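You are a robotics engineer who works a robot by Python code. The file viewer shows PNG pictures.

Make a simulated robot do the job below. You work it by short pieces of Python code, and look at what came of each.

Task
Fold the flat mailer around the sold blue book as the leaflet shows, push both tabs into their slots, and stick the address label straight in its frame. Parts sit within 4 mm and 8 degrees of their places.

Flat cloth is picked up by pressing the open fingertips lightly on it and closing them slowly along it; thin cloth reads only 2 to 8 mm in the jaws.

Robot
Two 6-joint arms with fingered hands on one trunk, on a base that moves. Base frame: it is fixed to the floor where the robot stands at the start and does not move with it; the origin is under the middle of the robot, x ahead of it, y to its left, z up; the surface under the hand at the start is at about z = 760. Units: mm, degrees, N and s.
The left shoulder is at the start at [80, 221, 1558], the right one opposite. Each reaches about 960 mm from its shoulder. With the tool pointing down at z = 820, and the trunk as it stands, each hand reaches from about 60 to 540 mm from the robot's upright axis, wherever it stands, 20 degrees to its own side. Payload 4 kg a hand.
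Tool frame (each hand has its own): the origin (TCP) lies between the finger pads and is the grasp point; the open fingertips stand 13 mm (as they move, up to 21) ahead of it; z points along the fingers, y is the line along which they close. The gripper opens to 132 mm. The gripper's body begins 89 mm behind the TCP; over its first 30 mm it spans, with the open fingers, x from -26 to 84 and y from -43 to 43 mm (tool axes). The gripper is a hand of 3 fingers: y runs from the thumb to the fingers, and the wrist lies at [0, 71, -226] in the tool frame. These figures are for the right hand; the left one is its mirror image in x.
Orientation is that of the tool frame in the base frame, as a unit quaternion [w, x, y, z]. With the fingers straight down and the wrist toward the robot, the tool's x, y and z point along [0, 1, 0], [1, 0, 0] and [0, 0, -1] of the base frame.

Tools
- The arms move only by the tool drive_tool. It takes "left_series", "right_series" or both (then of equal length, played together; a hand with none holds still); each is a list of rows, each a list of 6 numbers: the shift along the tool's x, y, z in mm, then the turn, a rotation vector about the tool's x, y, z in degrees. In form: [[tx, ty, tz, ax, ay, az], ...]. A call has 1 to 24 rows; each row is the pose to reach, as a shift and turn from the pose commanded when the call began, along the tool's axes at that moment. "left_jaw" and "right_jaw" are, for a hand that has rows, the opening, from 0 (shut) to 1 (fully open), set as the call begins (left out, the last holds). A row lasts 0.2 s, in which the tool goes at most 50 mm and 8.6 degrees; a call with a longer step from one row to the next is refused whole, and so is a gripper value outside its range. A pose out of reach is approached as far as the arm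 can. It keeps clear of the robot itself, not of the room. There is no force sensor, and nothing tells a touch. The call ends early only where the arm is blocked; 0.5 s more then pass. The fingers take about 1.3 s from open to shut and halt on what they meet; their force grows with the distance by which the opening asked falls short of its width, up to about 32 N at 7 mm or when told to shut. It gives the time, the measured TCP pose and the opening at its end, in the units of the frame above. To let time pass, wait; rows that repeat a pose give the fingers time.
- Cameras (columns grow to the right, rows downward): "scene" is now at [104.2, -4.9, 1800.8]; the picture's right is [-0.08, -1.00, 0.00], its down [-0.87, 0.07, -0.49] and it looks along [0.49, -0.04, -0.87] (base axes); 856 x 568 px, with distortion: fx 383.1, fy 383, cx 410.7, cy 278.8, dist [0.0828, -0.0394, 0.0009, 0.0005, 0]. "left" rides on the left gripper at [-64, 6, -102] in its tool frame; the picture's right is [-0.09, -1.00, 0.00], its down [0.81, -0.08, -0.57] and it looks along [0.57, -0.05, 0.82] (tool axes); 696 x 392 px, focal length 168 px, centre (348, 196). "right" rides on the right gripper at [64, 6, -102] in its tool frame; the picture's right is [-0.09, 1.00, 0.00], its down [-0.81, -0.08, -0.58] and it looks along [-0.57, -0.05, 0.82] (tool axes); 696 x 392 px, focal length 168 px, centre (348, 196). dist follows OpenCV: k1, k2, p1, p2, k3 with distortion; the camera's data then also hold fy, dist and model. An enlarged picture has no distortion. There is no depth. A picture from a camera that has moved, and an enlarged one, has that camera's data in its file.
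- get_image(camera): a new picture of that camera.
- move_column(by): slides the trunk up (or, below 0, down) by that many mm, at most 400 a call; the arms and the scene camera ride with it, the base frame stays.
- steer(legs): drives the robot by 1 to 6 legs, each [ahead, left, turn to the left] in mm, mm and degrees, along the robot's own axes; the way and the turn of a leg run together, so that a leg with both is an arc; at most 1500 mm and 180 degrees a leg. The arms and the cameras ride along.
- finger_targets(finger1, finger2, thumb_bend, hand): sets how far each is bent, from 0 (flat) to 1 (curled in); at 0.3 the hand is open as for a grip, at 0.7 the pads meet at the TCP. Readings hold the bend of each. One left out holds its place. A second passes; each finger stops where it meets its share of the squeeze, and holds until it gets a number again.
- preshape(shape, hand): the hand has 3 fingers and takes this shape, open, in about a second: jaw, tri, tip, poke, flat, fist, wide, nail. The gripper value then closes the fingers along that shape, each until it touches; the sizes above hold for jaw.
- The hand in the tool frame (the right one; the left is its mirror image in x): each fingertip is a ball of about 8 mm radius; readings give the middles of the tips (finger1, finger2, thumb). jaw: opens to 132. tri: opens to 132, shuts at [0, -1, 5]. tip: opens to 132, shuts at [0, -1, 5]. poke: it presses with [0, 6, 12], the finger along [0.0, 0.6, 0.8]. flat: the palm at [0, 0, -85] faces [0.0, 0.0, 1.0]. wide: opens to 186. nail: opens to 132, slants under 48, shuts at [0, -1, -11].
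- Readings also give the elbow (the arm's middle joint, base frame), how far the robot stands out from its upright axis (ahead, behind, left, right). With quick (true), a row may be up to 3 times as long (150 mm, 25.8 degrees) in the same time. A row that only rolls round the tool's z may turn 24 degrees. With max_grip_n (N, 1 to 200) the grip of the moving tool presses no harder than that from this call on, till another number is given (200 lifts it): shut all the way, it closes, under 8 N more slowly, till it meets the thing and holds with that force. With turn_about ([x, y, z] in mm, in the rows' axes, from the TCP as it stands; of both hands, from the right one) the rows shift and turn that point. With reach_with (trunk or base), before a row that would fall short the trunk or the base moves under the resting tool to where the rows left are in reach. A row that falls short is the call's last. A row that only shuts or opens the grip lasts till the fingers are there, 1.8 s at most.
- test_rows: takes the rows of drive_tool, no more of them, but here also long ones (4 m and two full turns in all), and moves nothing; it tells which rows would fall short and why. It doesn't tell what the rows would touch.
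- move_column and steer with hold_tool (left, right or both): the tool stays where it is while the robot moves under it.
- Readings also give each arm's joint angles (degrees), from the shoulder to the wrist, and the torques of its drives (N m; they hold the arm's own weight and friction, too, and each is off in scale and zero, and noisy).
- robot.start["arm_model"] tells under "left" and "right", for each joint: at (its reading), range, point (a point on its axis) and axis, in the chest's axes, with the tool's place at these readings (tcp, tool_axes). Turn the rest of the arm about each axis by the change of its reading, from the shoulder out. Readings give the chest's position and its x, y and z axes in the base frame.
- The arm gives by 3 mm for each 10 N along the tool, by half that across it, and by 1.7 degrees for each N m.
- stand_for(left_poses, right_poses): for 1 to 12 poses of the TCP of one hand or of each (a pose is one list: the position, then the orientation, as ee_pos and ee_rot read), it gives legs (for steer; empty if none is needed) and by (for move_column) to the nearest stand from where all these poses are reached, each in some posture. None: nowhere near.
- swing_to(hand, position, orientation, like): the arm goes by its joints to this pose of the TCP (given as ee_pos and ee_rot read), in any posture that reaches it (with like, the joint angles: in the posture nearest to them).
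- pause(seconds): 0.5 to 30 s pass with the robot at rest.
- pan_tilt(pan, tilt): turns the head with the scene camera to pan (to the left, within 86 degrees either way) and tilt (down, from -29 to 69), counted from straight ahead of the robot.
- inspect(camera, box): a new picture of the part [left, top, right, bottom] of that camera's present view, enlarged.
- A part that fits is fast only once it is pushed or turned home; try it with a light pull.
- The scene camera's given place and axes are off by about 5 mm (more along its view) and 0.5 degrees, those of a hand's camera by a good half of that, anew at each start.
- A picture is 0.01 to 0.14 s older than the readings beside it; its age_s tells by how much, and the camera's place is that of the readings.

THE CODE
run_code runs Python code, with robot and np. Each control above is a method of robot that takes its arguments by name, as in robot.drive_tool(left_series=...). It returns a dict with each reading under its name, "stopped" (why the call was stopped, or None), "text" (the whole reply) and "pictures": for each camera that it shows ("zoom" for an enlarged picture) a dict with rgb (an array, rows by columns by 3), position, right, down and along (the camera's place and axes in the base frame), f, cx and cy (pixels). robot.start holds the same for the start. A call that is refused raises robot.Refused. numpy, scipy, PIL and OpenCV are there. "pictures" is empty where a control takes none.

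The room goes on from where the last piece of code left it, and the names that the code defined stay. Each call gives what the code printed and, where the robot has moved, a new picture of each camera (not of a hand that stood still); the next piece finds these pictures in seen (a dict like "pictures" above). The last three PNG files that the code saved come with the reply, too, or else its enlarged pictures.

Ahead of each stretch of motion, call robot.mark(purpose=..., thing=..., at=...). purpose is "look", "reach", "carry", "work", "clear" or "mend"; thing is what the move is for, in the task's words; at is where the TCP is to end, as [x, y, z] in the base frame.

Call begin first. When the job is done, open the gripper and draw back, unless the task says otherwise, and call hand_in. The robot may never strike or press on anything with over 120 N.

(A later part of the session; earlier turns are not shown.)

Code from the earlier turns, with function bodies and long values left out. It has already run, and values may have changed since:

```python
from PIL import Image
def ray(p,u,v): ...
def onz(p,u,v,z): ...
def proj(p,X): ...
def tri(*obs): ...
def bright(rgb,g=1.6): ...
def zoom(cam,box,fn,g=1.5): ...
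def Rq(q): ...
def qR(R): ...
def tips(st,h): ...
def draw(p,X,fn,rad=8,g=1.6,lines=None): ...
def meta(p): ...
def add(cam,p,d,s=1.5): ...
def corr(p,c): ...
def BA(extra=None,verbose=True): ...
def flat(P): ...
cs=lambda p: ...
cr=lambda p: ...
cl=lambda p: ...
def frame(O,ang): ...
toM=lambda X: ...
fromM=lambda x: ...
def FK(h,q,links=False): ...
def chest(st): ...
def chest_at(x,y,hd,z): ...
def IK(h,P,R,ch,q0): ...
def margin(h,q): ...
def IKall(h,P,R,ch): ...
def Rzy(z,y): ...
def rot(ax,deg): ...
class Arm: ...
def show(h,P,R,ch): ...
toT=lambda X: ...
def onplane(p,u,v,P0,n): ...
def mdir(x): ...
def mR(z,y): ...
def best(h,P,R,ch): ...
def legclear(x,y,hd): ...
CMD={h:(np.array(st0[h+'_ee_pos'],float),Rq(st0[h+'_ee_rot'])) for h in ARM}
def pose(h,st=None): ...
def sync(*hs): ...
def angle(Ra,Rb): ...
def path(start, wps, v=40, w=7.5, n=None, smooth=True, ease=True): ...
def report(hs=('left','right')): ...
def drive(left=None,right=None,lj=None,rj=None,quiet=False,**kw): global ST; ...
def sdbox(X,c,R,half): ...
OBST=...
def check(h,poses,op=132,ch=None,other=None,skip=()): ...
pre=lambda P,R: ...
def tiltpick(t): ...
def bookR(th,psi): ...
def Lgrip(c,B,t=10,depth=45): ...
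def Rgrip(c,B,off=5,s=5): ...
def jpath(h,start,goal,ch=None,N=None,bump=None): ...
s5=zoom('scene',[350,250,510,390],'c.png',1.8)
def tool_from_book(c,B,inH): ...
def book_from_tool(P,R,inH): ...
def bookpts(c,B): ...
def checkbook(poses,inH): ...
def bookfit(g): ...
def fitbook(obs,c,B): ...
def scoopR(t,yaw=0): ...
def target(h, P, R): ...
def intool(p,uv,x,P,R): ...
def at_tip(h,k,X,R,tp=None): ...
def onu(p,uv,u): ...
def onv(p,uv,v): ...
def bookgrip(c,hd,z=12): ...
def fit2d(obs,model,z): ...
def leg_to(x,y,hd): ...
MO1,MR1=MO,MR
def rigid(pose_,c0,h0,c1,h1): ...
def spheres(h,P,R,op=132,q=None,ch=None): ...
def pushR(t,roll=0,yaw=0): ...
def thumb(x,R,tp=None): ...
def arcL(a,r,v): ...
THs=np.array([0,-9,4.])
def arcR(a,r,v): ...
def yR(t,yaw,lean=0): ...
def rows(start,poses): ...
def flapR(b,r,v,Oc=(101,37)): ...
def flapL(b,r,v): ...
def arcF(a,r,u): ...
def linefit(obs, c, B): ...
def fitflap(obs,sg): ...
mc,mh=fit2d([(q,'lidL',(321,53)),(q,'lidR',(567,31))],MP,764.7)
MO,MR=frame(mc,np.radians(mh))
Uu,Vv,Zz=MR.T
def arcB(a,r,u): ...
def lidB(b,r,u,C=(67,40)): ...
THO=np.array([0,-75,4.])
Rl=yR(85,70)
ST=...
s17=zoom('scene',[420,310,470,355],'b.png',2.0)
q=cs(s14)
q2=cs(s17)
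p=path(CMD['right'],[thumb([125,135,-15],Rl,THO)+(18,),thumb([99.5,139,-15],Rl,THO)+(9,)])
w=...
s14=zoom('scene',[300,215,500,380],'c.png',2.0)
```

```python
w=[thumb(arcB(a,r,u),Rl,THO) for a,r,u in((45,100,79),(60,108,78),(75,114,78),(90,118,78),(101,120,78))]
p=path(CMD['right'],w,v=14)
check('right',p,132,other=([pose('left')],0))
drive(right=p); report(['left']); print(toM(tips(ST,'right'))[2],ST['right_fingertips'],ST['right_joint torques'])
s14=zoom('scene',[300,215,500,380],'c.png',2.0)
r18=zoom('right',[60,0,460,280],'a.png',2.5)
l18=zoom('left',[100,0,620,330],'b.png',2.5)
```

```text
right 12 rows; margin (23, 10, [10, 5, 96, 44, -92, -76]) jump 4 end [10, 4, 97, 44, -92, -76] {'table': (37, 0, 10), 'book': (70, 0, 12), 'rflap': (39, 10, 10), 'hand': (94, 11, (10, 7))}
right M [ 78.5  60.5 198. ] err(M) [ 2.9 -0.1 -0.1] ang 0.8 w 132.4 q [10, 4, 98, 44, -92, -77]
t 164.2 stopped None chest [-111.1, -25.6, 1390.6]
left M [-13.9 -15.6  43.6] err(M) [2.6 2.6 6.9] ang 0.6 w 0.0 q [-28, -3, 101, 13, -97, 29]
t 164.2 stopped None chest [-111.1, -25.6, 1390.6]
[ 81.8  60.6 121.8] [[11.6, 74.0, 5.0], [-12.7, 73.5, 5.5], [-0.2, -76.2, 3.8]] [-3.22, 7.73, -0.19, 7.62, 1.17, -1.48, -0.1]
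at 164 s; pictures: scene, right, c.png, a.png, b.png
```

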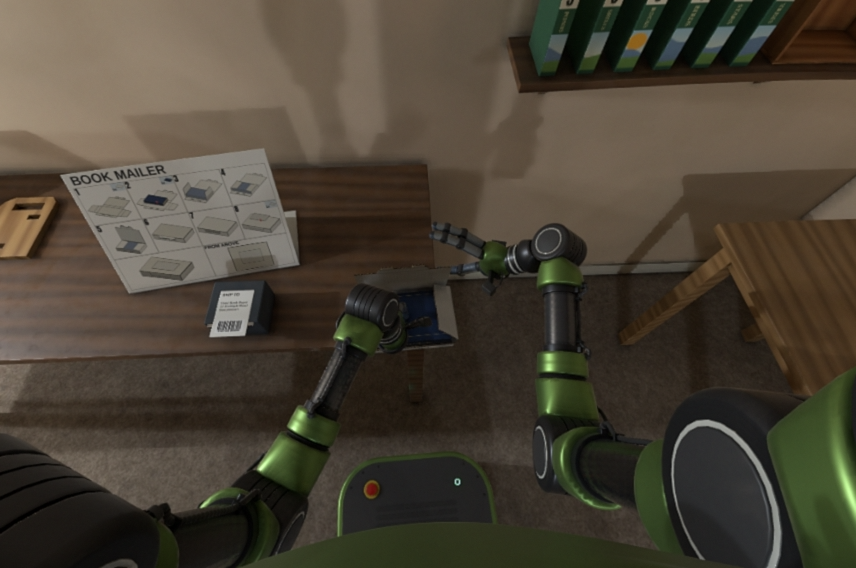

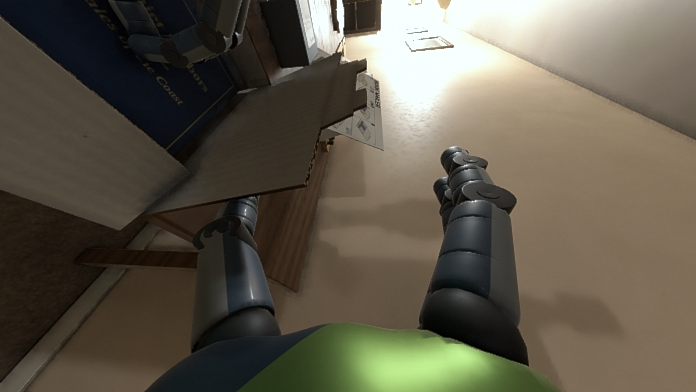

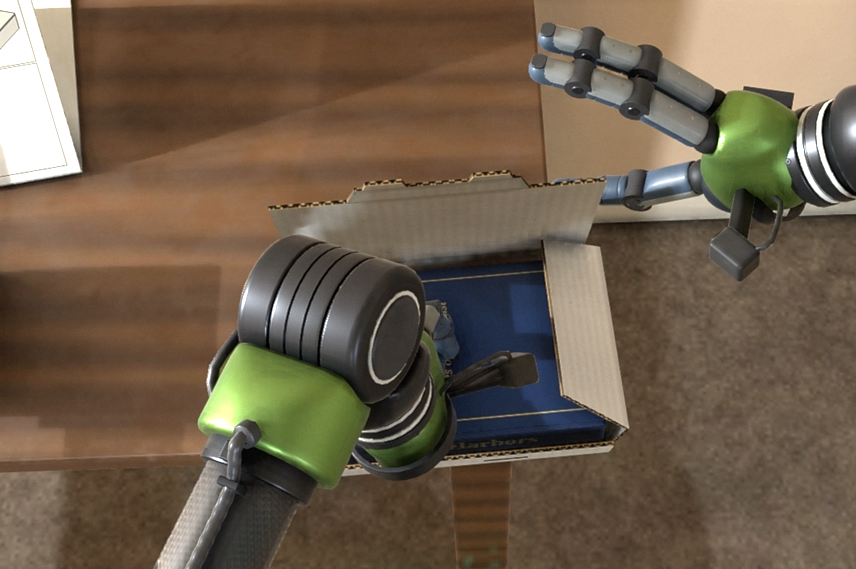

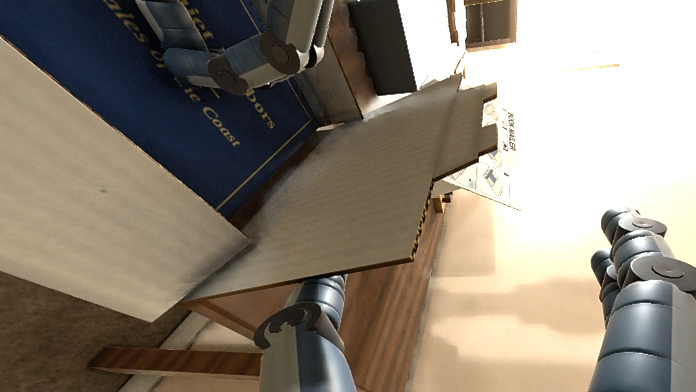

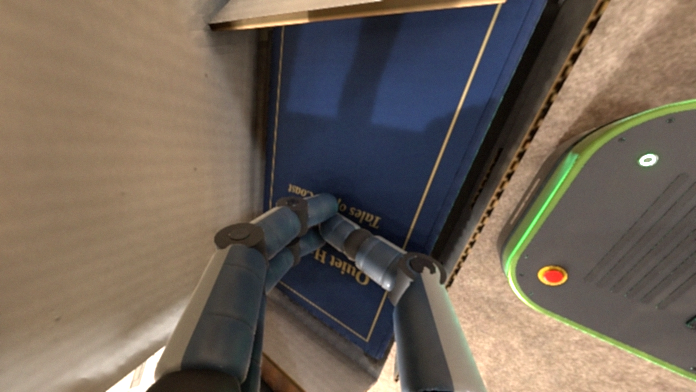

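```python
q=cs(s14)
print('front wall top R',toM(onz(q,611,451,760+36.3)),'L',toM(onz(q,352,476,760+36.3)),'gold',[toM(onz(q,*uv,793.5)) for uv in[(460,418),(580,408),(430,281),(541,272)]])
print('creases',[ (onz(cs(s5),*uv,764.7)-MO1)@MR1 for uv in[(420,240),(420,290),(420,66),(420,43),(385,33),(385,43)]])
pr=path(CMD['right'],[thumb(arcB(a,r,80),Rl,THO) for a,r in((92,121),(82,122))],v=12)
drive(right=pr)
THL=np.array([0,-49,4.1]); Rf=pushR(70,-60)
P,R=CMD['left']
p1=path(CMD['left'],[(P+mdir([0,-8,24]),R,10),thumb([-35,-85,85],pushR(48,-25),THs)],v=28,ease=False)
p2=path(p1[-1],[thumb([-108,-105,86],pushR(64,-52),THL),thumb([-116,-75,84],Rf,THL),thumb([-113,-36,82],Rf,THL)+(15,)],v=25)
OBST['lflap']=(fromM([-102,0,59]),MR@rot([0,1,0],-58),np.array([30,60,2]))
check('left',p1,0,other=([pose('right')],132)); check('left',p2,80,other=([pose('right')],132))
t=robot.test_rows(left_series=rows(CMD['left'],p1+p2))['text']; print(len(p1+p2),t[:200])
s14=zoom('scene',[300,215,500,380],'c.png',2.0)
```

```text
front wall top R [ 98.3 -90.4  36.3] L [-74.  -89.8  36.3] gold [array([  0.9, -55.6,  33.5]), array([ 82.5, -56.9,  33.5]), array([-10.3,  50.3,  33.5]), array([69.5, 49.1, 33.5])]
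creases [array([ -1.8, 108.1,   4.7]), array([-1. , 68.4,  4.7]), array([ -4.9, 257.9,   4.7]), array([ -5.4, 279.1,   4.7]), array([-33.2, 287.5,   4.7]), array([-32.9, 278.2,   4.7])]
right M [ 77.9  98.6 196.1] err(M) [ 0.3 -1.9 -1.2] ang 0.2 w 130.3 q [10, 10, 90, 44, -90, -77]
t 165.8 stopped None chest [-111.1, -25.2, 1390.0]
left 6 rows; margin (15, 2, [-28, -3, 104, 14, -100, 30]) jump 9 end [-28, -23, 120, 18, -78, 31] {'table': (26, 0, 10), 'book': (-7, 0, 10), 'rflap': (60, 0, 19), 'lflap': (28, 5, 0), 'hand': (114, 2, (19, 19))}
left 10 rows; margin (23, 1, [-14, -31, 124, 29, -71, 16]) jump 12 end [12, -26, 106, 66, -65, -16] {'table': (73, 8, 10), 'book': (42, 9, 10), 'lflap': (11, 9, 10)}
16 left hand would fall short: row 12, 13, 14, 15 (row 12: the arm would meet the robot's body; short by 20.0 mm and 8.0 degrees; another posture of the arm reaches the last pose; with reach_with the rob
at 166 s; pictures: scene, right, c.png
```

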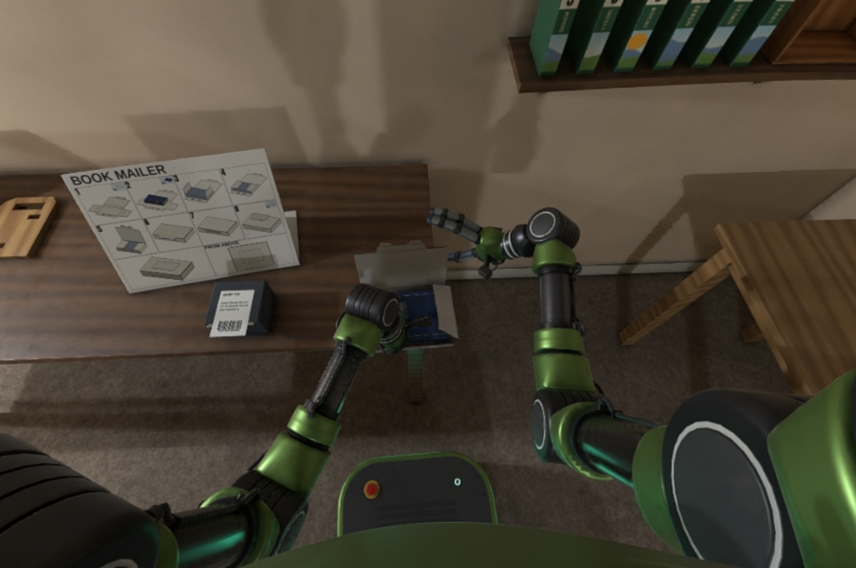

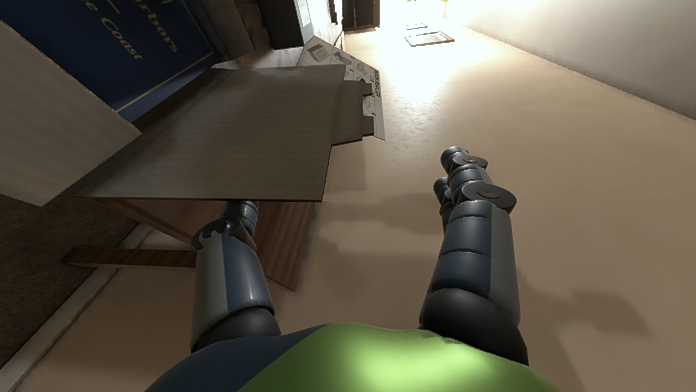

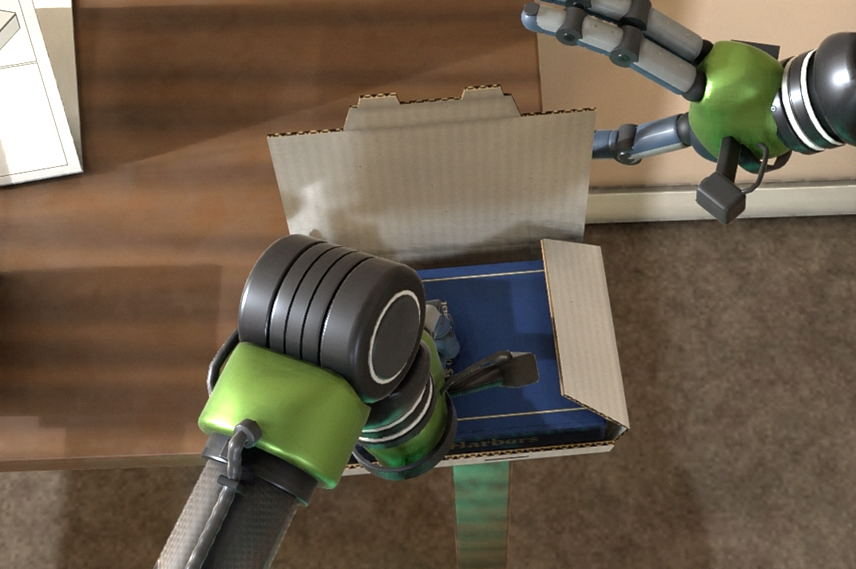

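```python
s18=zoom('scene',[420,310,470,355],'a.png',2.0)
l18=zoom('left',[260,0,600,320],'b.png',2.8)
s19=zoom('scene',[395,270,460,315],'c.png',2.4)
```

```text
at 166 s; pictures: a.png, b.png, c.png
```

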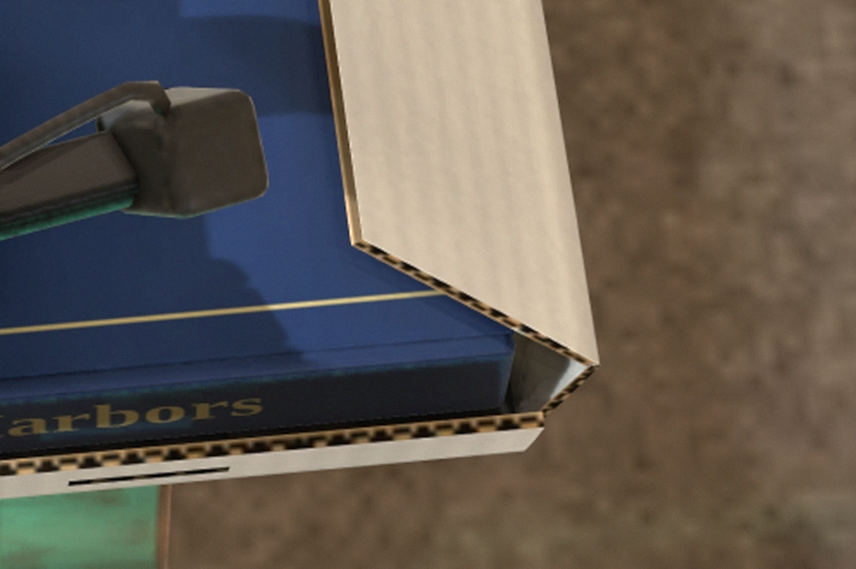

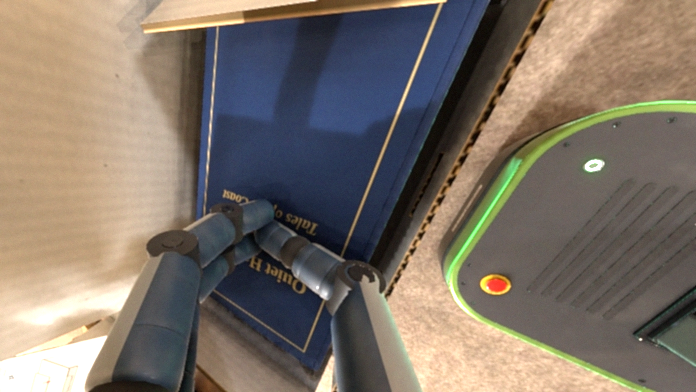

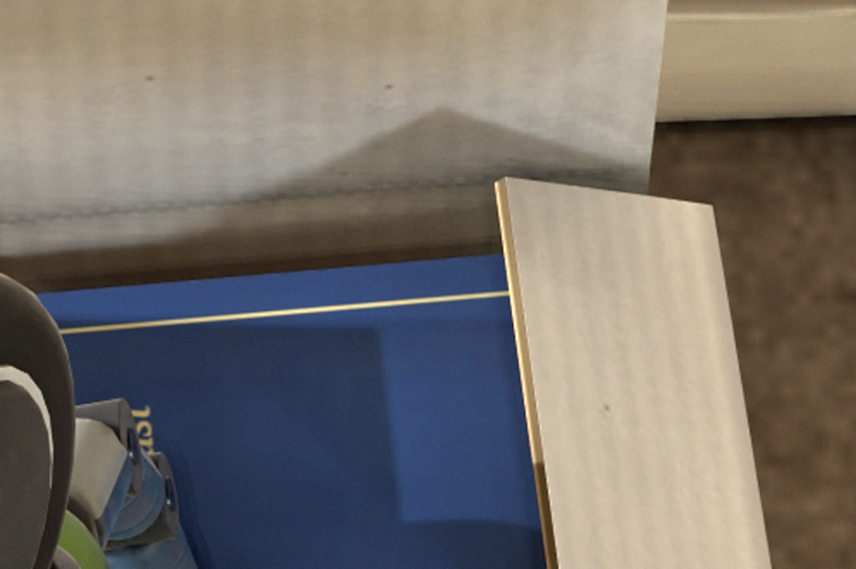

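```python
def feat(p,pts,z): return np.array([onz(cs(p),*uv,760+z) for uv in pts])
A=feat(s17,[(549,404),(0,458)],36.3); B_=feat(s18,[(544,427),(0,478)],36.3)
gA=feat(s17,[(440,271),(0,314)],33.5); gB=feat(s18,[(440,293),(0,332)],33.5)
hd_=lambda X:np.degrees(np.arctan2((X[0]-X[1])[1],(X[0]-X[1])[0]))
dth=np.mean([hd_(B_)-hd_(A),hd_(gB)-hd_(gA)]); print(toM(A),toM(B_),dth,toM(gA),toM(gB))
c_new=B_[0]+rot(Zz,dth)@(MO-A[0]); mh=mh+dth; print(toM(c_new),mh)
MO,MR=frame(c_new,np.radians(mh)); Uu,Vv,Zz=MR.T; print(toT(MO))
OBST['book']=(fromM([0,0,19]),MR,np.array([100,64,14.5]))
OBST['rflap']=(fromM([93,0,54]),MR@rot([0,1,0],43),np.array([30,62,2])); OBST['lflap']=(fromM([-102,0,59]),MR@rot([0,1,0],-58),np.array([30,60,2]))
Rf=pushR(62,-48,-12)
P,R=CMD['left']
p1=path(CMD['left'],[(P+mdir([0,-6,24]),R,10),thumb([-35,-82,85],pushR(44,-22),THs)],v=28,ease=False)
p2=path(p1[-1],[thumb([-106,-92,88],pushR(54,-40,-8),THL),thumb([-115,-68,85],Rf,THL),thumb([-113,-34,82],Rf,THL)+(15,)],v=25)
check('left',p2,80,other=([pose('right')],132))
p3=[thumb(x,Rf,THL) for x in([-85,-34,66],[-62,-34,47])]
t=robot.test_rows(left_series=rows(CMD['left'],p1+p2+p3))['text']; print(len(p1+p2),t[:200])
X,r=spheres('left',*p3[-1],80)
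for b in(130,150,160):
    lid=(fromM([0,70+75*np.cos(np.radians(b)),40+75*np.sin(np.radians(b))]),MR@rot([1,0,0],b),np.array([104,75,2])); strip=(fromM([0,70+166*np.cos(np.radians(b)),40+166*np.sin(np.radians(b))]),MR@rot([1,0,0],b),np.array([55,16,2]))
    print(b,(sdbox(X,*lid)-r).min(),(sdbox(X,*strip)-r).min())
```

```text
[[102.5 -81.7  36.3]
 [  2.  -81.6  36.3]] [[100.9 -86.4  36.3]
 [  1.5 -85.9  36.3]] -0.4178316784694758 [[ 86.8 -52.9  33.5]
 [  4.8 -52.8  33.5]] [[ 86.2 -57.6  33.5]
 [  4.4 -56.8  33.5]]
[-1. -4.  0.] -16.950014746441703
[53.5 77.7  0. ]
left 9 rows; margin (23, 1, [-13, -26, 124, 27, -85, 14]) jump 11 end [14, -17, 108, 52, -88, -16] {'table': (73, 7, 10), 'book': (42, 8, 10), 'lflap': (11, 8, 10)}
14 every row is in reach
left fingertips at the last pose, as now bent (base frame): [[367.0, -103.0, 847.0], [379.0, -87.0, 832.0], [364.0, -95.0, 836.0]]
130 0.08444145887169974 48.457347068879955
150 16.168652545311637 36.25626389603803
160 10.277740501347544 31.500117080665227
at 166 s; pictures: scene
```

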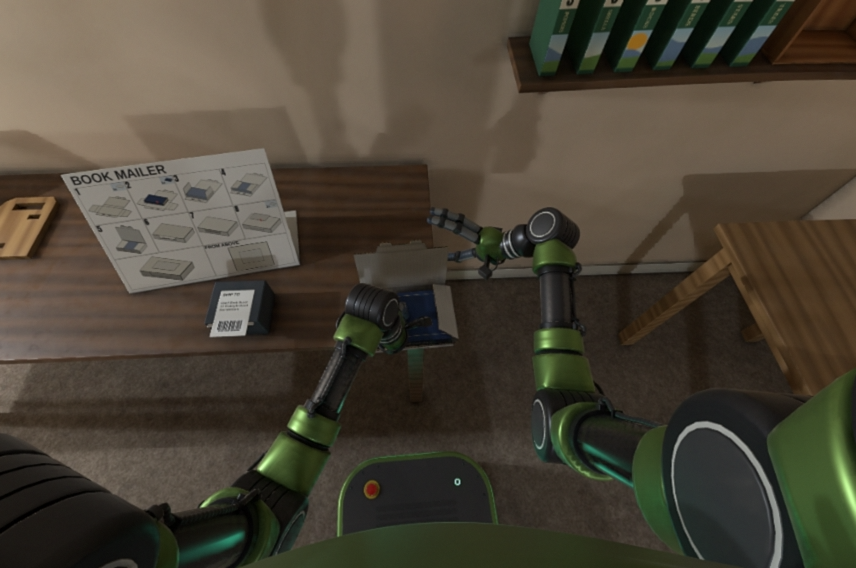

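```python
THL=np.array([0,-62,4.1]); Rf=pushR(64,-52,-12)
p2=path(p1[-1],[thumb([-106,-92,90],pushR(55,-42,-8),THL),thumb([-115,-68,86],Rf,THL),thumb([-113,-34,83],Rf,THL)+(15,)],v=25)
p3=path(p2[-1],[thumb(x,Rf,THL) for x in([-103,-34,77],[-90,-34,68],[-79,-34,57],[-71,-34,45])],v=8)
check('left',p2,106,other=([pose('right')],132))
X,r=spheres('left',*p3[-1],106); cl_=[]
for b in(120,130,140,150,160):
    lid=(fromM([0,70+75*np.cos(np.radians(b)),40+75*np.sin(np.radians(b))]),MR@rot([1,0,0],b),np.array([104,75,2])); cl_.append((sdbox(X,*lid)-r).min())
print(np.array(cl_))
t=robot.test_rows(left_series=rows(CMD['left'],p1+p2+p3))['text']; print(len(p1+p2+p3),t[:200])
if t.startswith('every') and min(cl_)>8:
    robot.mark(purpose='reach',thing='left side flap: hold it down under the lid',at=[float(a) for a in p3[-1][0]])
    drive(p1); drive(p2,lj=0.8); drive(p3); print(toM(tips(ST,'left')),ST['left_joint torques'])
    s14=zoom('scene',[300,215,500,380],'c.png',2.0)
```

```text
left 10 rows; margin (23, 2, [-4, -26, 124, 32, -87, 6]) jump 10 end [17, -17, 106, 56, -89, -17] {'table': (74, 8, 10), 'book': (43, 9, 10), 'lflap': (11, 9, 10)}
[25.7 32.6 34.1 30.7 13.8]
24 every row is in reach
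left fingertips at the last pose, as now bent (base frame): [[379.0, -85.0, 851.0], [391.0, -71.0, 835.0], [376.0, -78.0, 839.0]]
left M [-38.7 -77.2  92.2] err(M) [-0.3  1.1 -1.3] ang 0.2 w 0.0 q [-28, -20, 121, 17, -86, 31]
t 168.4 stopped None chest [-110.6, -24.5, 1390.2]
left M [-152.     0.1  116.7] err(M) [ 0.4  1.7 -1.7] ang 0.5 w 105.1 q [17, -17, 106, 56, -89, -18]
t 171.6 stopped None chest [-110.4, -24.3, 1390.2]
left M [-109.5   -1.4   81.6] err(M) [0.9 0.2 1.2] ang 0.4 w 105.2 q [8, -17, 100, 56, -78, -18]
t 174.0 stopped None chest [-110.7, -24.1, 1390.2]
[[-136.9   36.5  122.6]
 [-150.4   39.6  103.9]
 [ -70.8  -32.8   46.2]] [-0.83, 1.91, 0.12, 6.59, 0.12, -0.32, 0.16]
at 174 s; pictures: scene, left, c.png
```

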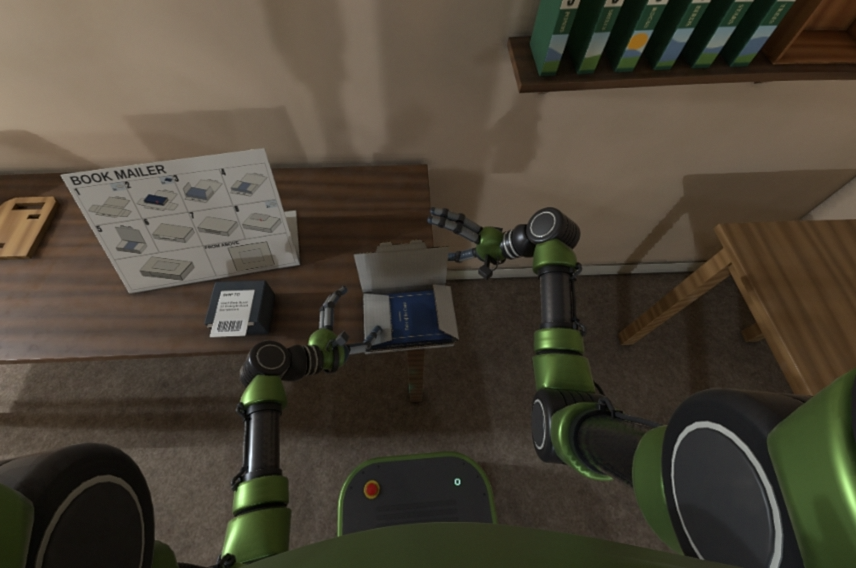

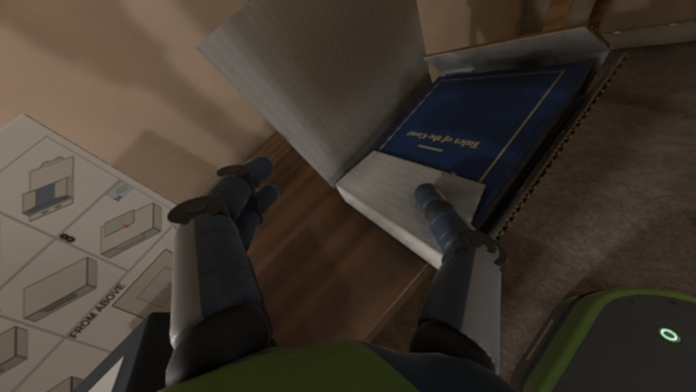

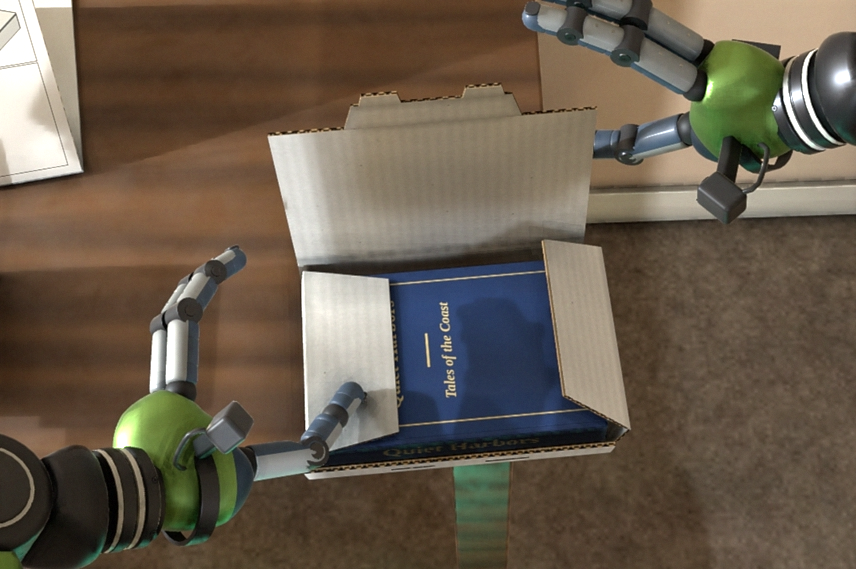

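```python
Pl,Rl_=CMD['left']; C2_=(70,40)
w=[thumb([80,101,160],Rl,THO)+(14,)]+[thumb(lidB(b,r,79,C2_),Rl,THO) for b,r in((100,122),(115,120),(132,117))]
p=path(CMD['right'],w,v=13)
check('right',p,132,other=([pose('left')],106))
robot.mark(purpose='work',thing='lid of the mailer',at=[float(a) for a in thumb(lidB(180,110,75,C2_),Rl,THO)[0]])
drive([(Pl-[0,0,min(4,i+1)],Rl_) for i in range(len(p))],p); print(toM(tips(ST,'right'))[2],ST['right_joint torques'])
s14=zoom('scene',[300,215,500,380],'c.png',2.0)
r18=zoom('right',[60,0,460,280],'a.png',2.5)
l18=zoom('left',[240,0,680,300],'b.png',2.8)
```

```text
right 12 rows; margin (18, 6, [11, 3, 104, 45, -97, -72]) jump 3 end [12, -5, 109, 45, -95, -76] {'rflap': (51, 11, 10)}
left M [-109.1   -1.2   81.3] err(M) [1.4 0.4 4.9] ang 1.4 w 105.1 q [8, -17, 99, 58, -78, -18]
right M [ 77.6   1.9 209.9] err(M) [1.  0.7 0.2] ang 0.9 w 131.8 q [13, -5, 110, 45, -95, -76]
t 177.1 stopped None chest [-112.4, -23.8, 1389.5]
[ 79.5   2.5 135.2] [-0.32, 4.89, 0.1, 7.77, 0.47, -0.97, -0.07]
at 177 s; pictures: scene, right, c.png, a.png, b.png
```

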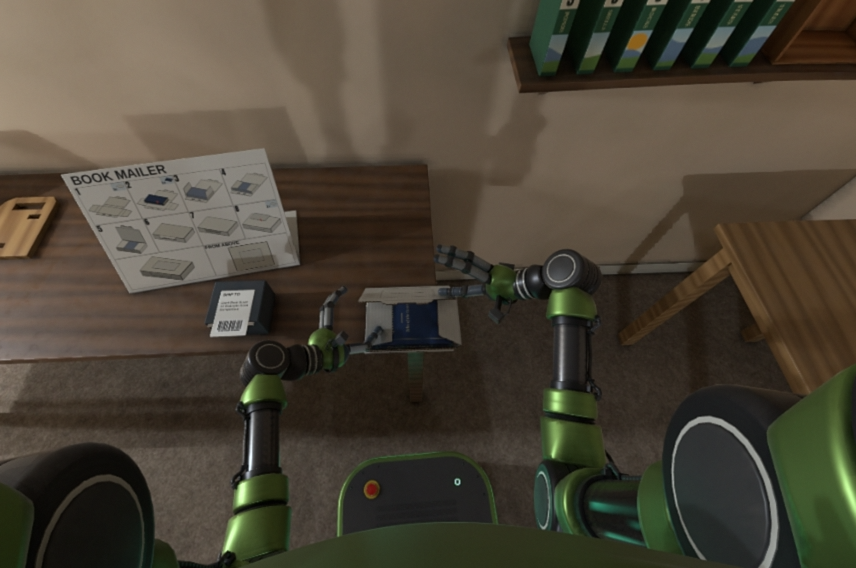

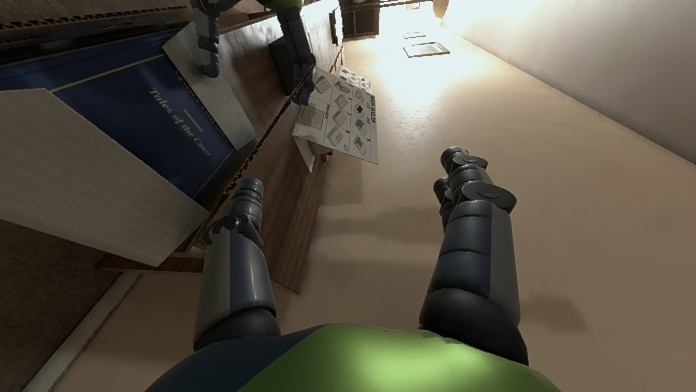

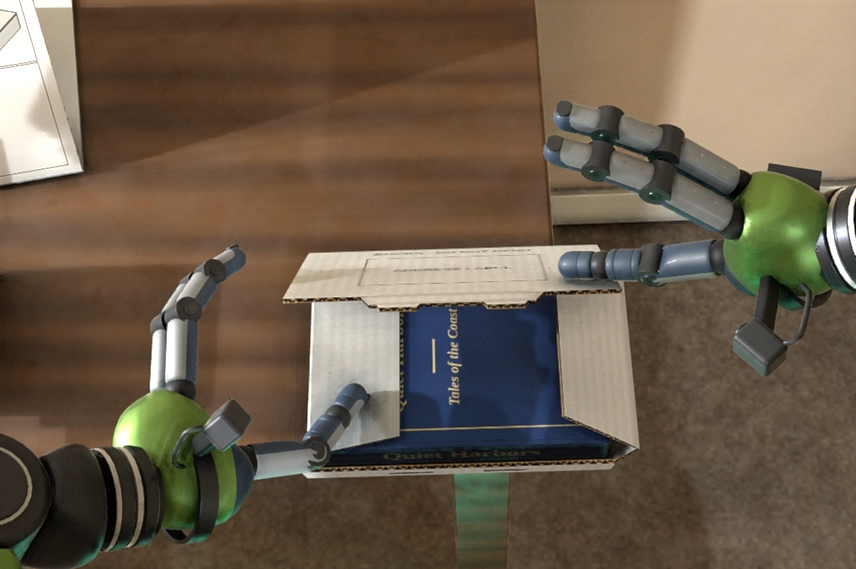

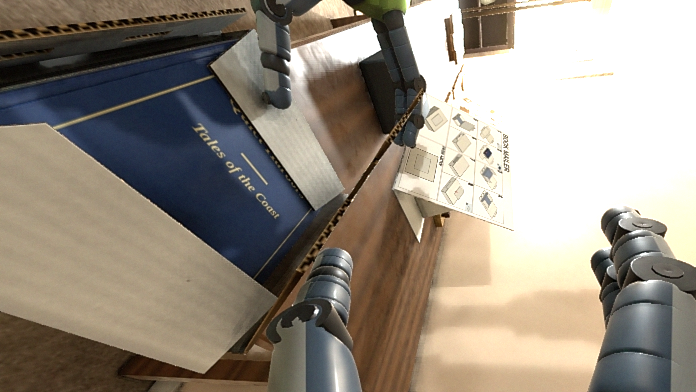

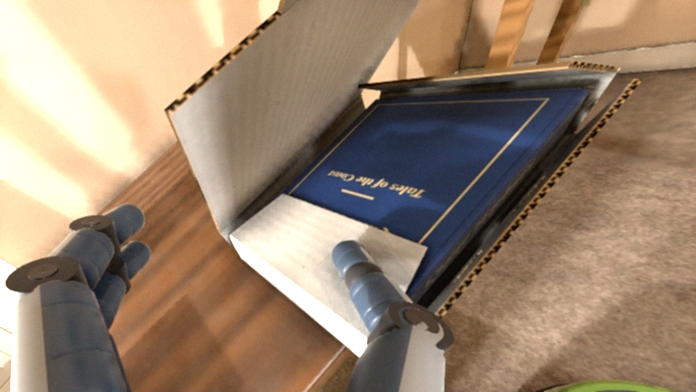

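```python
w=[thumb(lidB(b,r,78,(69,40)),Rl,THO) for b,r in((141,114),(150,112))]
drive(right=path(CMD['right'],w,v=9)); print(toM(tips(ST,'right'))[2],ST['right_joint torques'])
s14=zoom('scene',[300,215,500,380],'c.png',2.0)
l18=zoom('left',[240,0,680,300],'b.png',2.8)
```

```text
right M [ 74.9 -23.5 181.9] err(M) [-0.6 -2.1  0.9] ang 0.2 w 130.5 q [13, -9, 108, 45, -93, -80]
t 178.9 stopped None chest [-112.5, -22.9, 1390.7]
[ 78.1 -24.4 105.2] [-0.2, 4.87, 0.41, 7.91, 0.23, 0.01, 0.09]
at 179 s; pictures: scene, right, c.png, b.png
```

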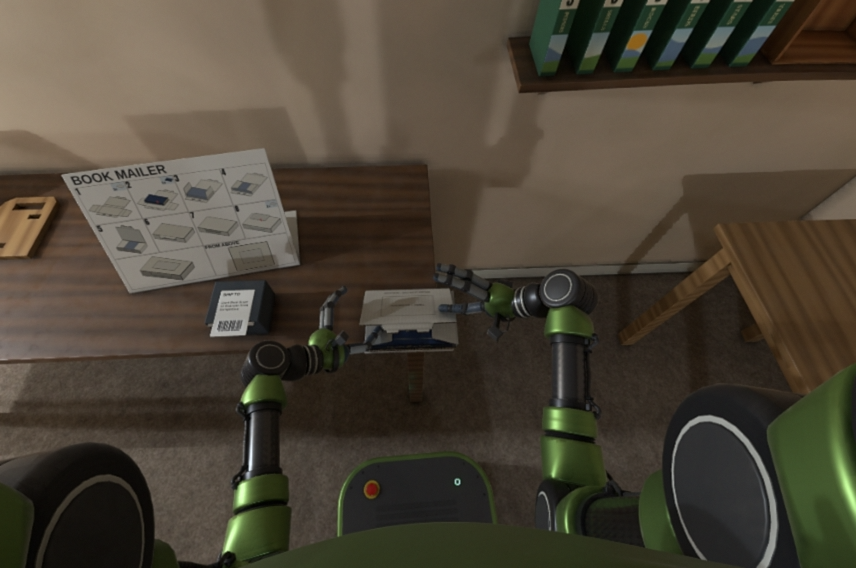

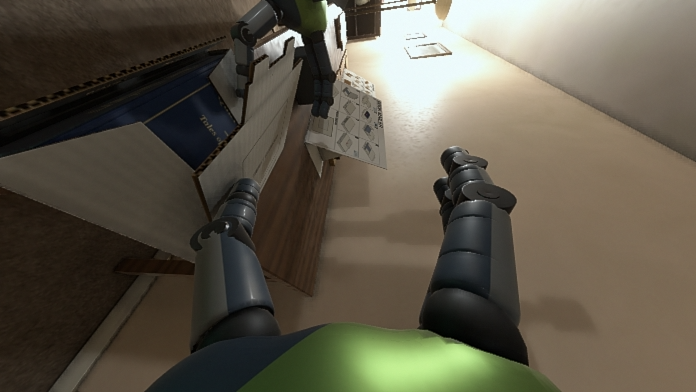

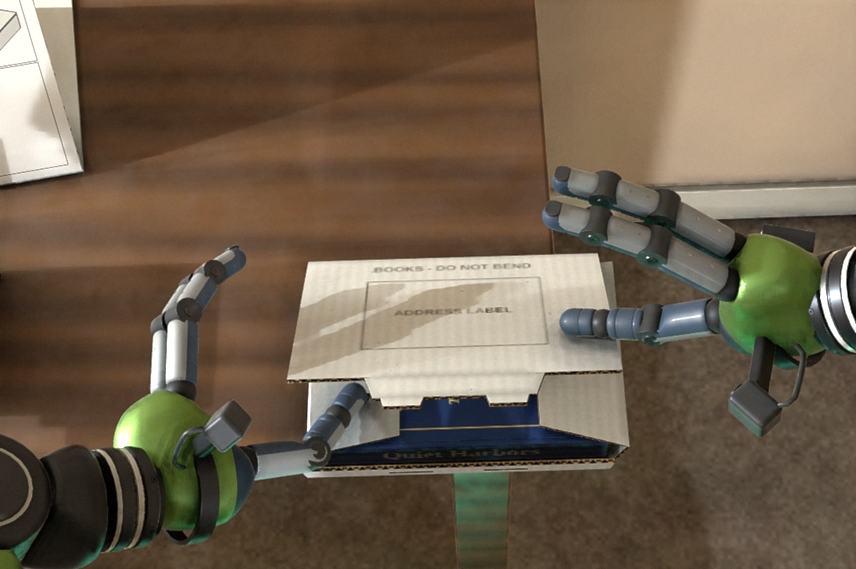

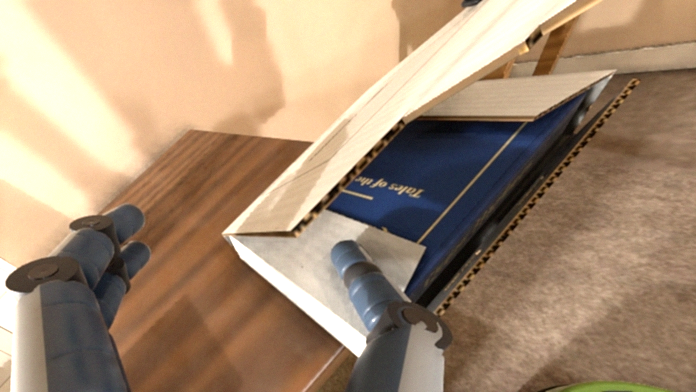

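```python
P,R=CMD['left']
Rt=pushR(74,-8,-8)
p1=path(CMD['left'],[(P+mdir([-2,-3,8]),R,5),(P+mdir([-14,-35,18]),R,14),(P+mdir([-25,-80,26]),R,20)],ease=False)
p2=path(p1[-1],[thumb([-50,-150,62],Rt,THL)],v=25)
w=[thumb(lidB(b,r,77,(69,40)),Rl,THO) for b,r in((165,109),(178,107))]
pr=path(CMD['right'],w,v=7,n=len(p2))
check('left',p1+p2,106,other=([pose('right')]*len(p1)+pr,132),skip=('lflap','rflap'))
t=robot.test_rows(left_series=rows(CMD['left'],p1+p2))['text']; print(len(p1+p2),t[:200])
if t.startswith('every'):
    drive(p1+p2,[CMD['right']]*len(p1)+pr); print(toM(tips(ST,'right'))[2],ST['right_joint torques'])
    s14=zoom('scene',[330,270,480,380],'c.png',2.0)
    r18=zoom('right',[0,0,400,280],'a.png',2.5)
    l18=zoom('left',[200,0,560,260],'b.png',2.8)
```

```text
left 15 rows; margin (23, 12, [-43, -38, 124, -7, -50, 42]) jump 21 end [-60, -35, 123, -25, -62, 62] {'table': (37, 0, 10), 'book': (3, 0, 10), 'hand': (114, 14, (5, 0))}
15 left hand would fall short: row 6, 7, 8 (row 6: the arm would meet the robot's body; short by 5.0 mm and 0.0 degrees; another posture of the arm reaches the last pose; with reach_with the robot looks
at 179 s; pictures: scene
```

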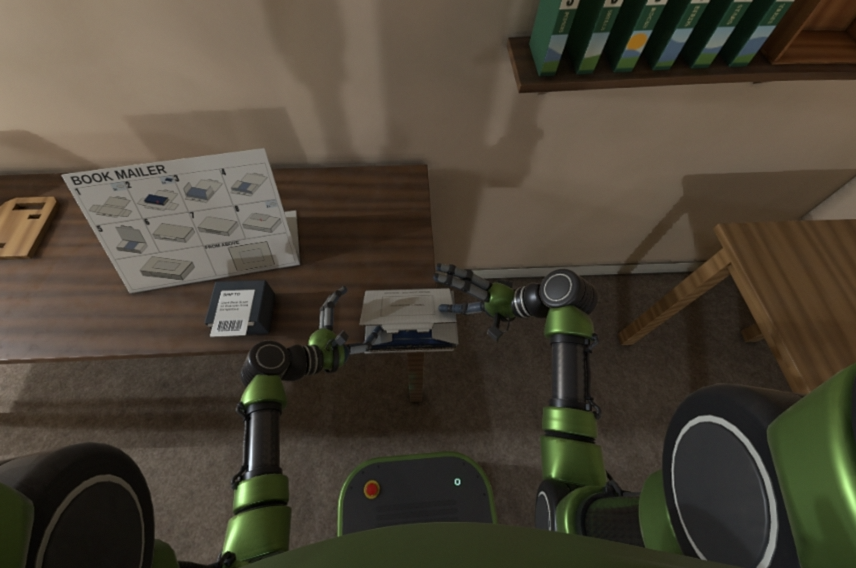

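```python
P,R=CMD['left']
p1=path(CMD['left'],[(P+mdir([-2,-3,8]),R,5),(P+mdir([-25,-25,18]),R,14),thumb([-135,-85,72],pushR(62,-35,-12),THL)+(20,)],ease=False)
pr=path(CMD['right'],w,v=7)
check('left',p1,106,skip=('lflap','rflap'))
t=robot.test_rows(left_series=rows(CMD['left'],p1))['text']; print(len(p1),t[:200])
if t.startswith('every'):
    drive(p1,[CMD['right']]*(len(p1)-1)+pr); print(toM(tips(ST,'right'))[2],ST['right_joint torques'])
    s14=zoom('scene',[330,270,480,380],'c.png',2.0)
    r18=zoom('right',[0,0,400,280],'a.png',2.5)
    l18=zoom('left',[260,0,696,260],'b.png',2.8)
```

```text
left 7 rows; margin (29, 6, [15, -26, 118, 40, -86, -19]) jump 6 end [15, -26, 118, 40, -86, -19] {'table': (37, 0, 10), 'book': (3, 0, 10)}
7 left hand would fall short: row 7 (row 7: the arm would meet the robot's body; short by 6.0 mm and 2.0 degrees; the last pose is in reach with the trunk moved by 50.0 mm; with reach_with the robot loo
at 179 s; pictures: scene
```

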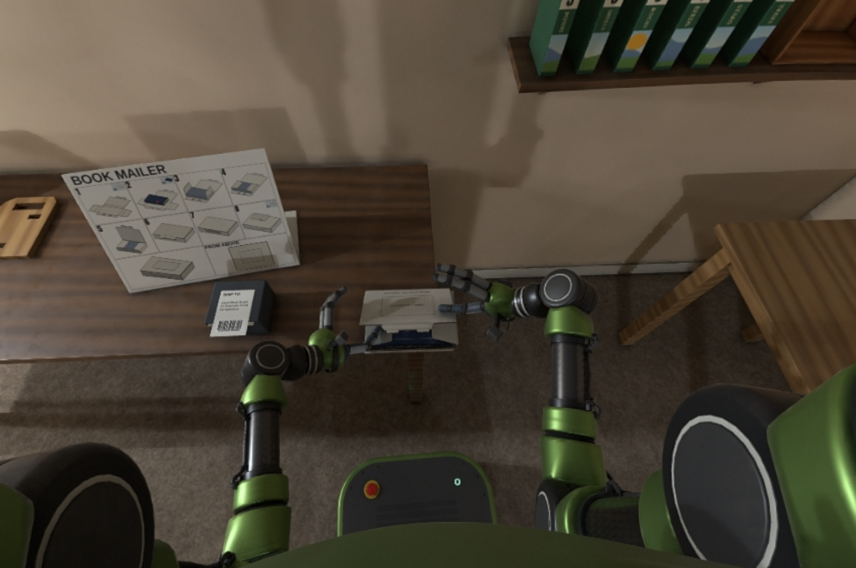

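```python
report()
```

```text
left M [-107.9   -2.4   80. ] err(M) [ 2.5 -0.8  3.6] ang 1.5 w 105.1 q [8, -17, 99, 58, -78, -18]
right M [ 74.9 -23.5 181.9] err(M) [-0.6 -2.1  0.9] ang 0.2 w 130.5 q [13, -9, 108, 45, -93, -80]
t 178.9 stopped None chest [-112.5, -22.9, 1390.7]
at 179 s; pictures: none, as the robot has not moved
```

```python
for c in ('scene','left','right'):
    p=robot.get_image(camera=c)['pictures'][c]
    Image.fromarray(bright(p['rgb'],1.3)).resize((p['rgb'].shape[1]*2,p['rgb'].shape[0]*2),Image.LANCZOS).save(f'v_{c}.png')
    globals()['pic_'+c]=p
print(OBST.keys()); print(MO,MR)
```

```text
dict_keys(['leaflet', 'disp', 'table', 'wall', 'shelf', 'book', 'rflap', 'lflap'])
[ 344.8 -182.7  760. ] [[-0.3  1.   0. ]
 [-1.  -0.3  0. ]
 [ 0.   0.   1. ]]
at 179 s; pictures: v_scene.png, v_left.png, v_right.png
```

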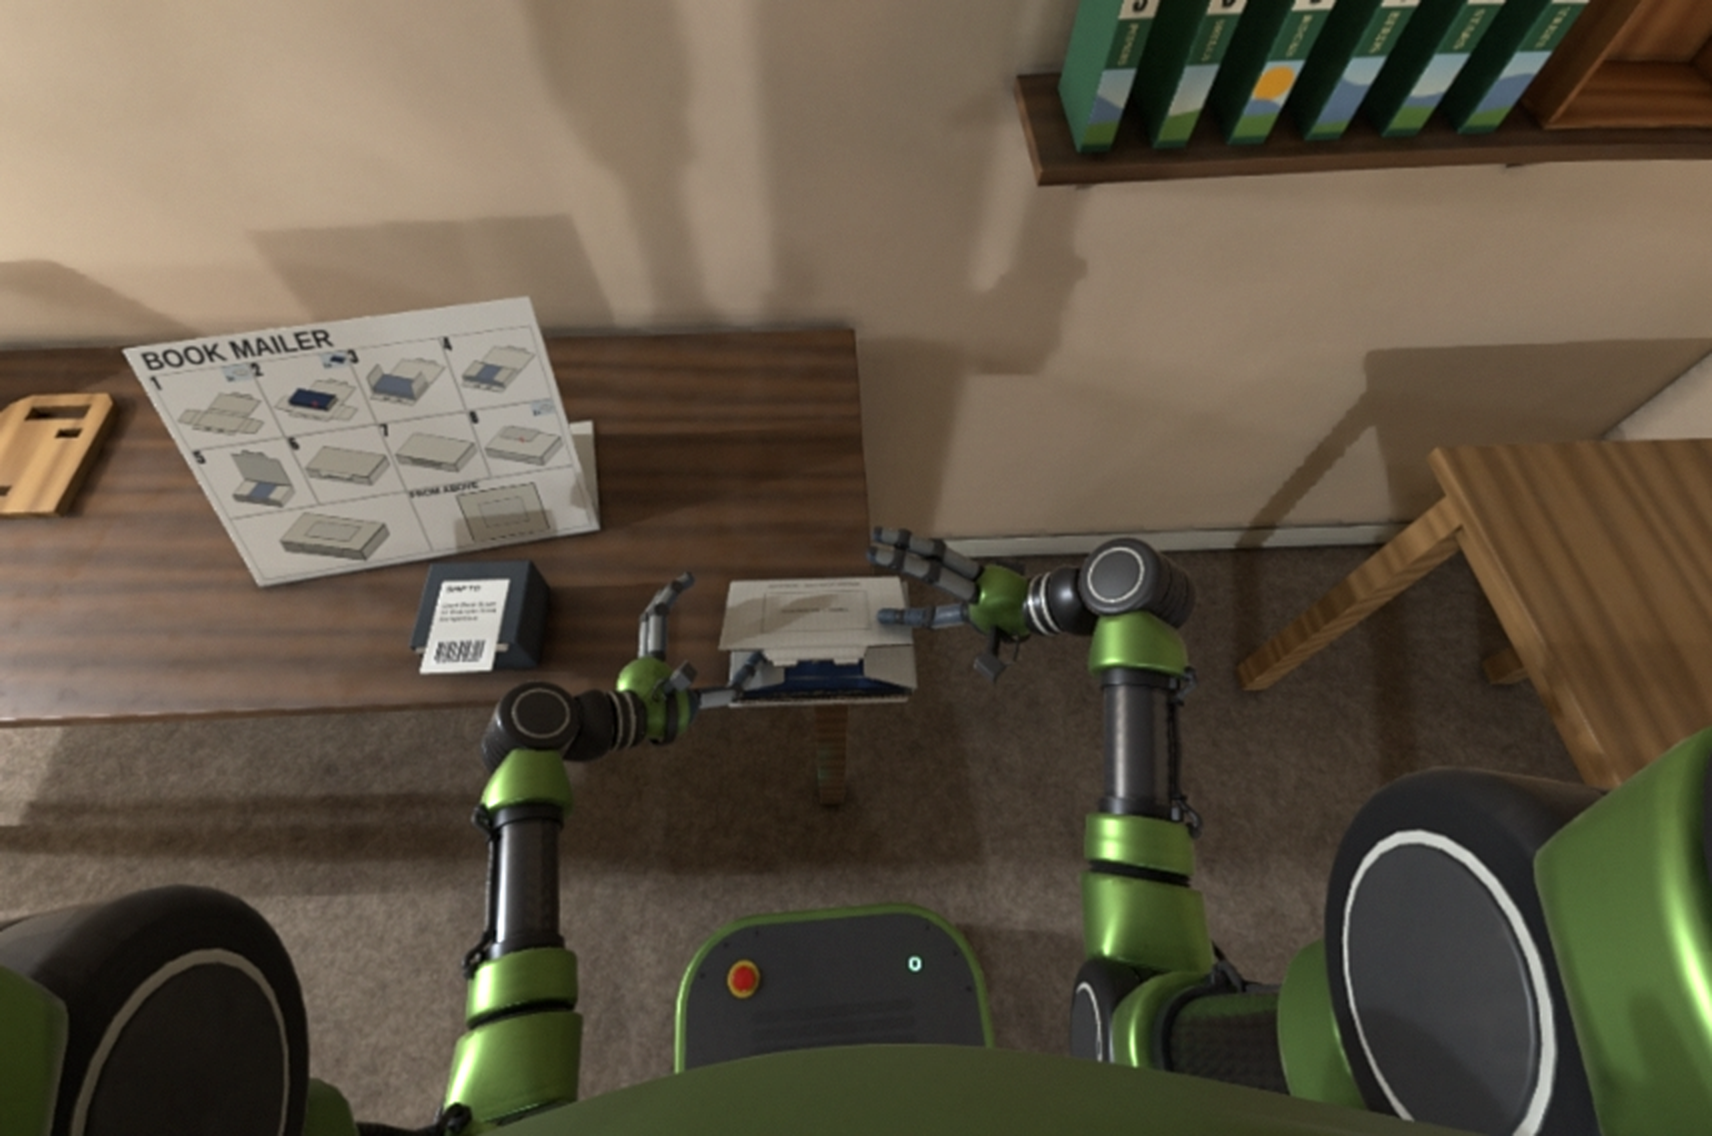

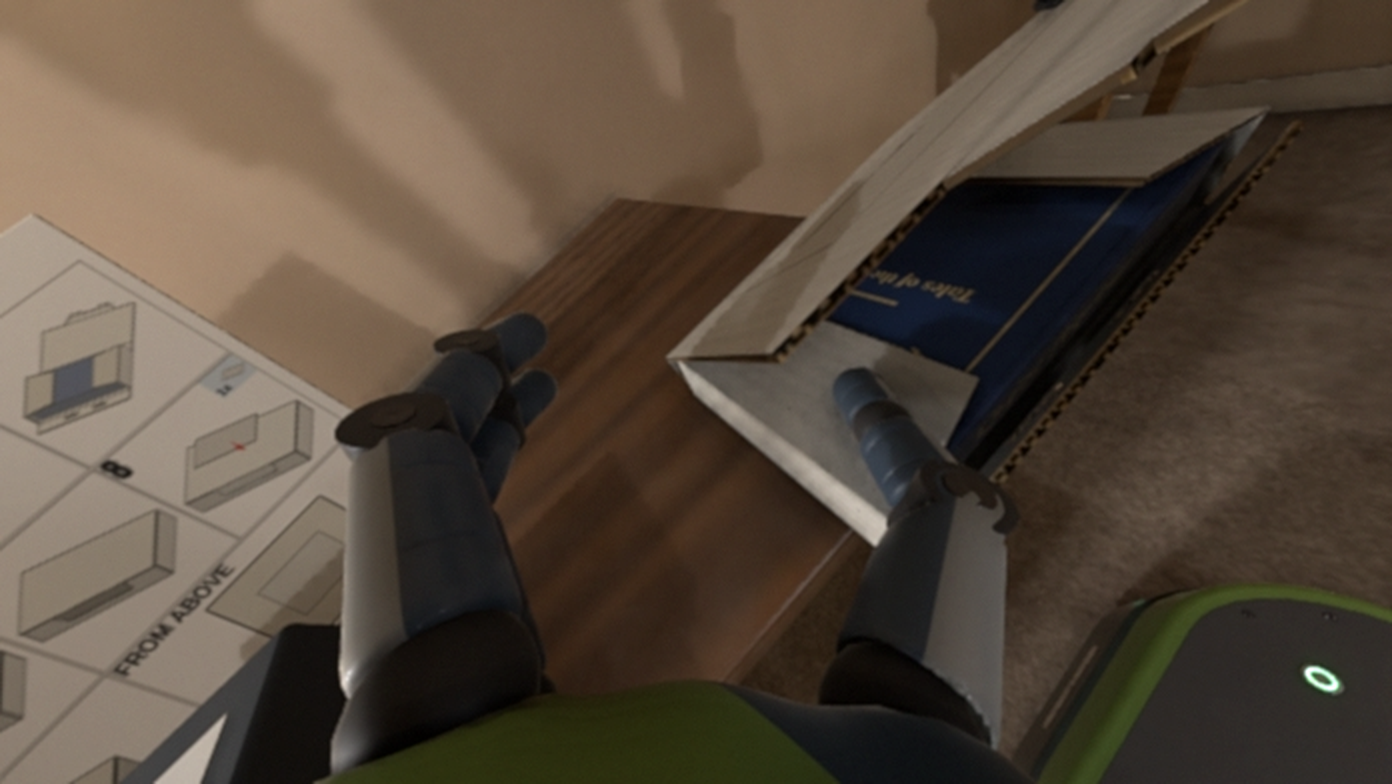

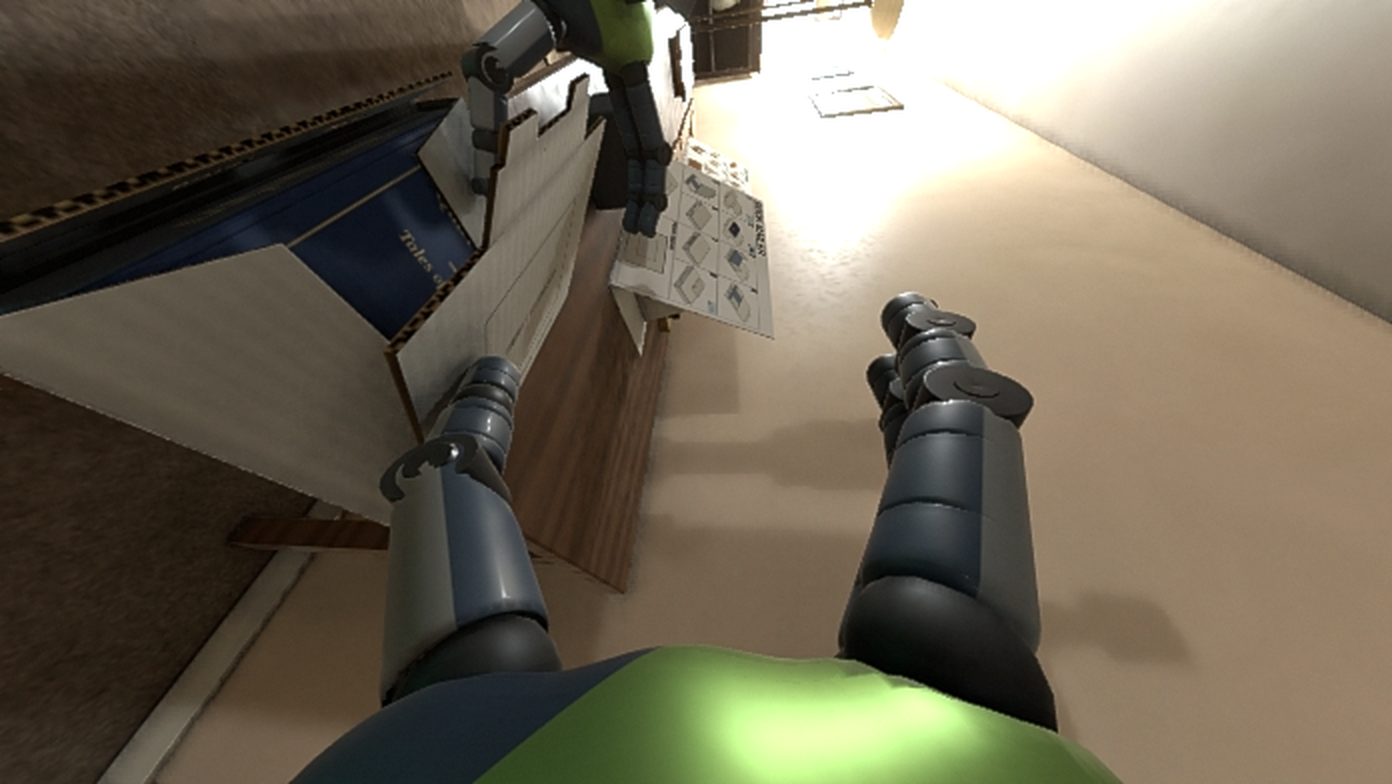

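```python
p1=zoom('scene',[140,195,300,290],'z1.png',1.3)
p2=zoom('scene',[345,270,475,365],'z2.png',1.3)
p3=zoom('right',[190,10,330,140],'z3.png',1.0)
```

```text
at 179 s; pictures: z1.png, z2.png, z3.png
```

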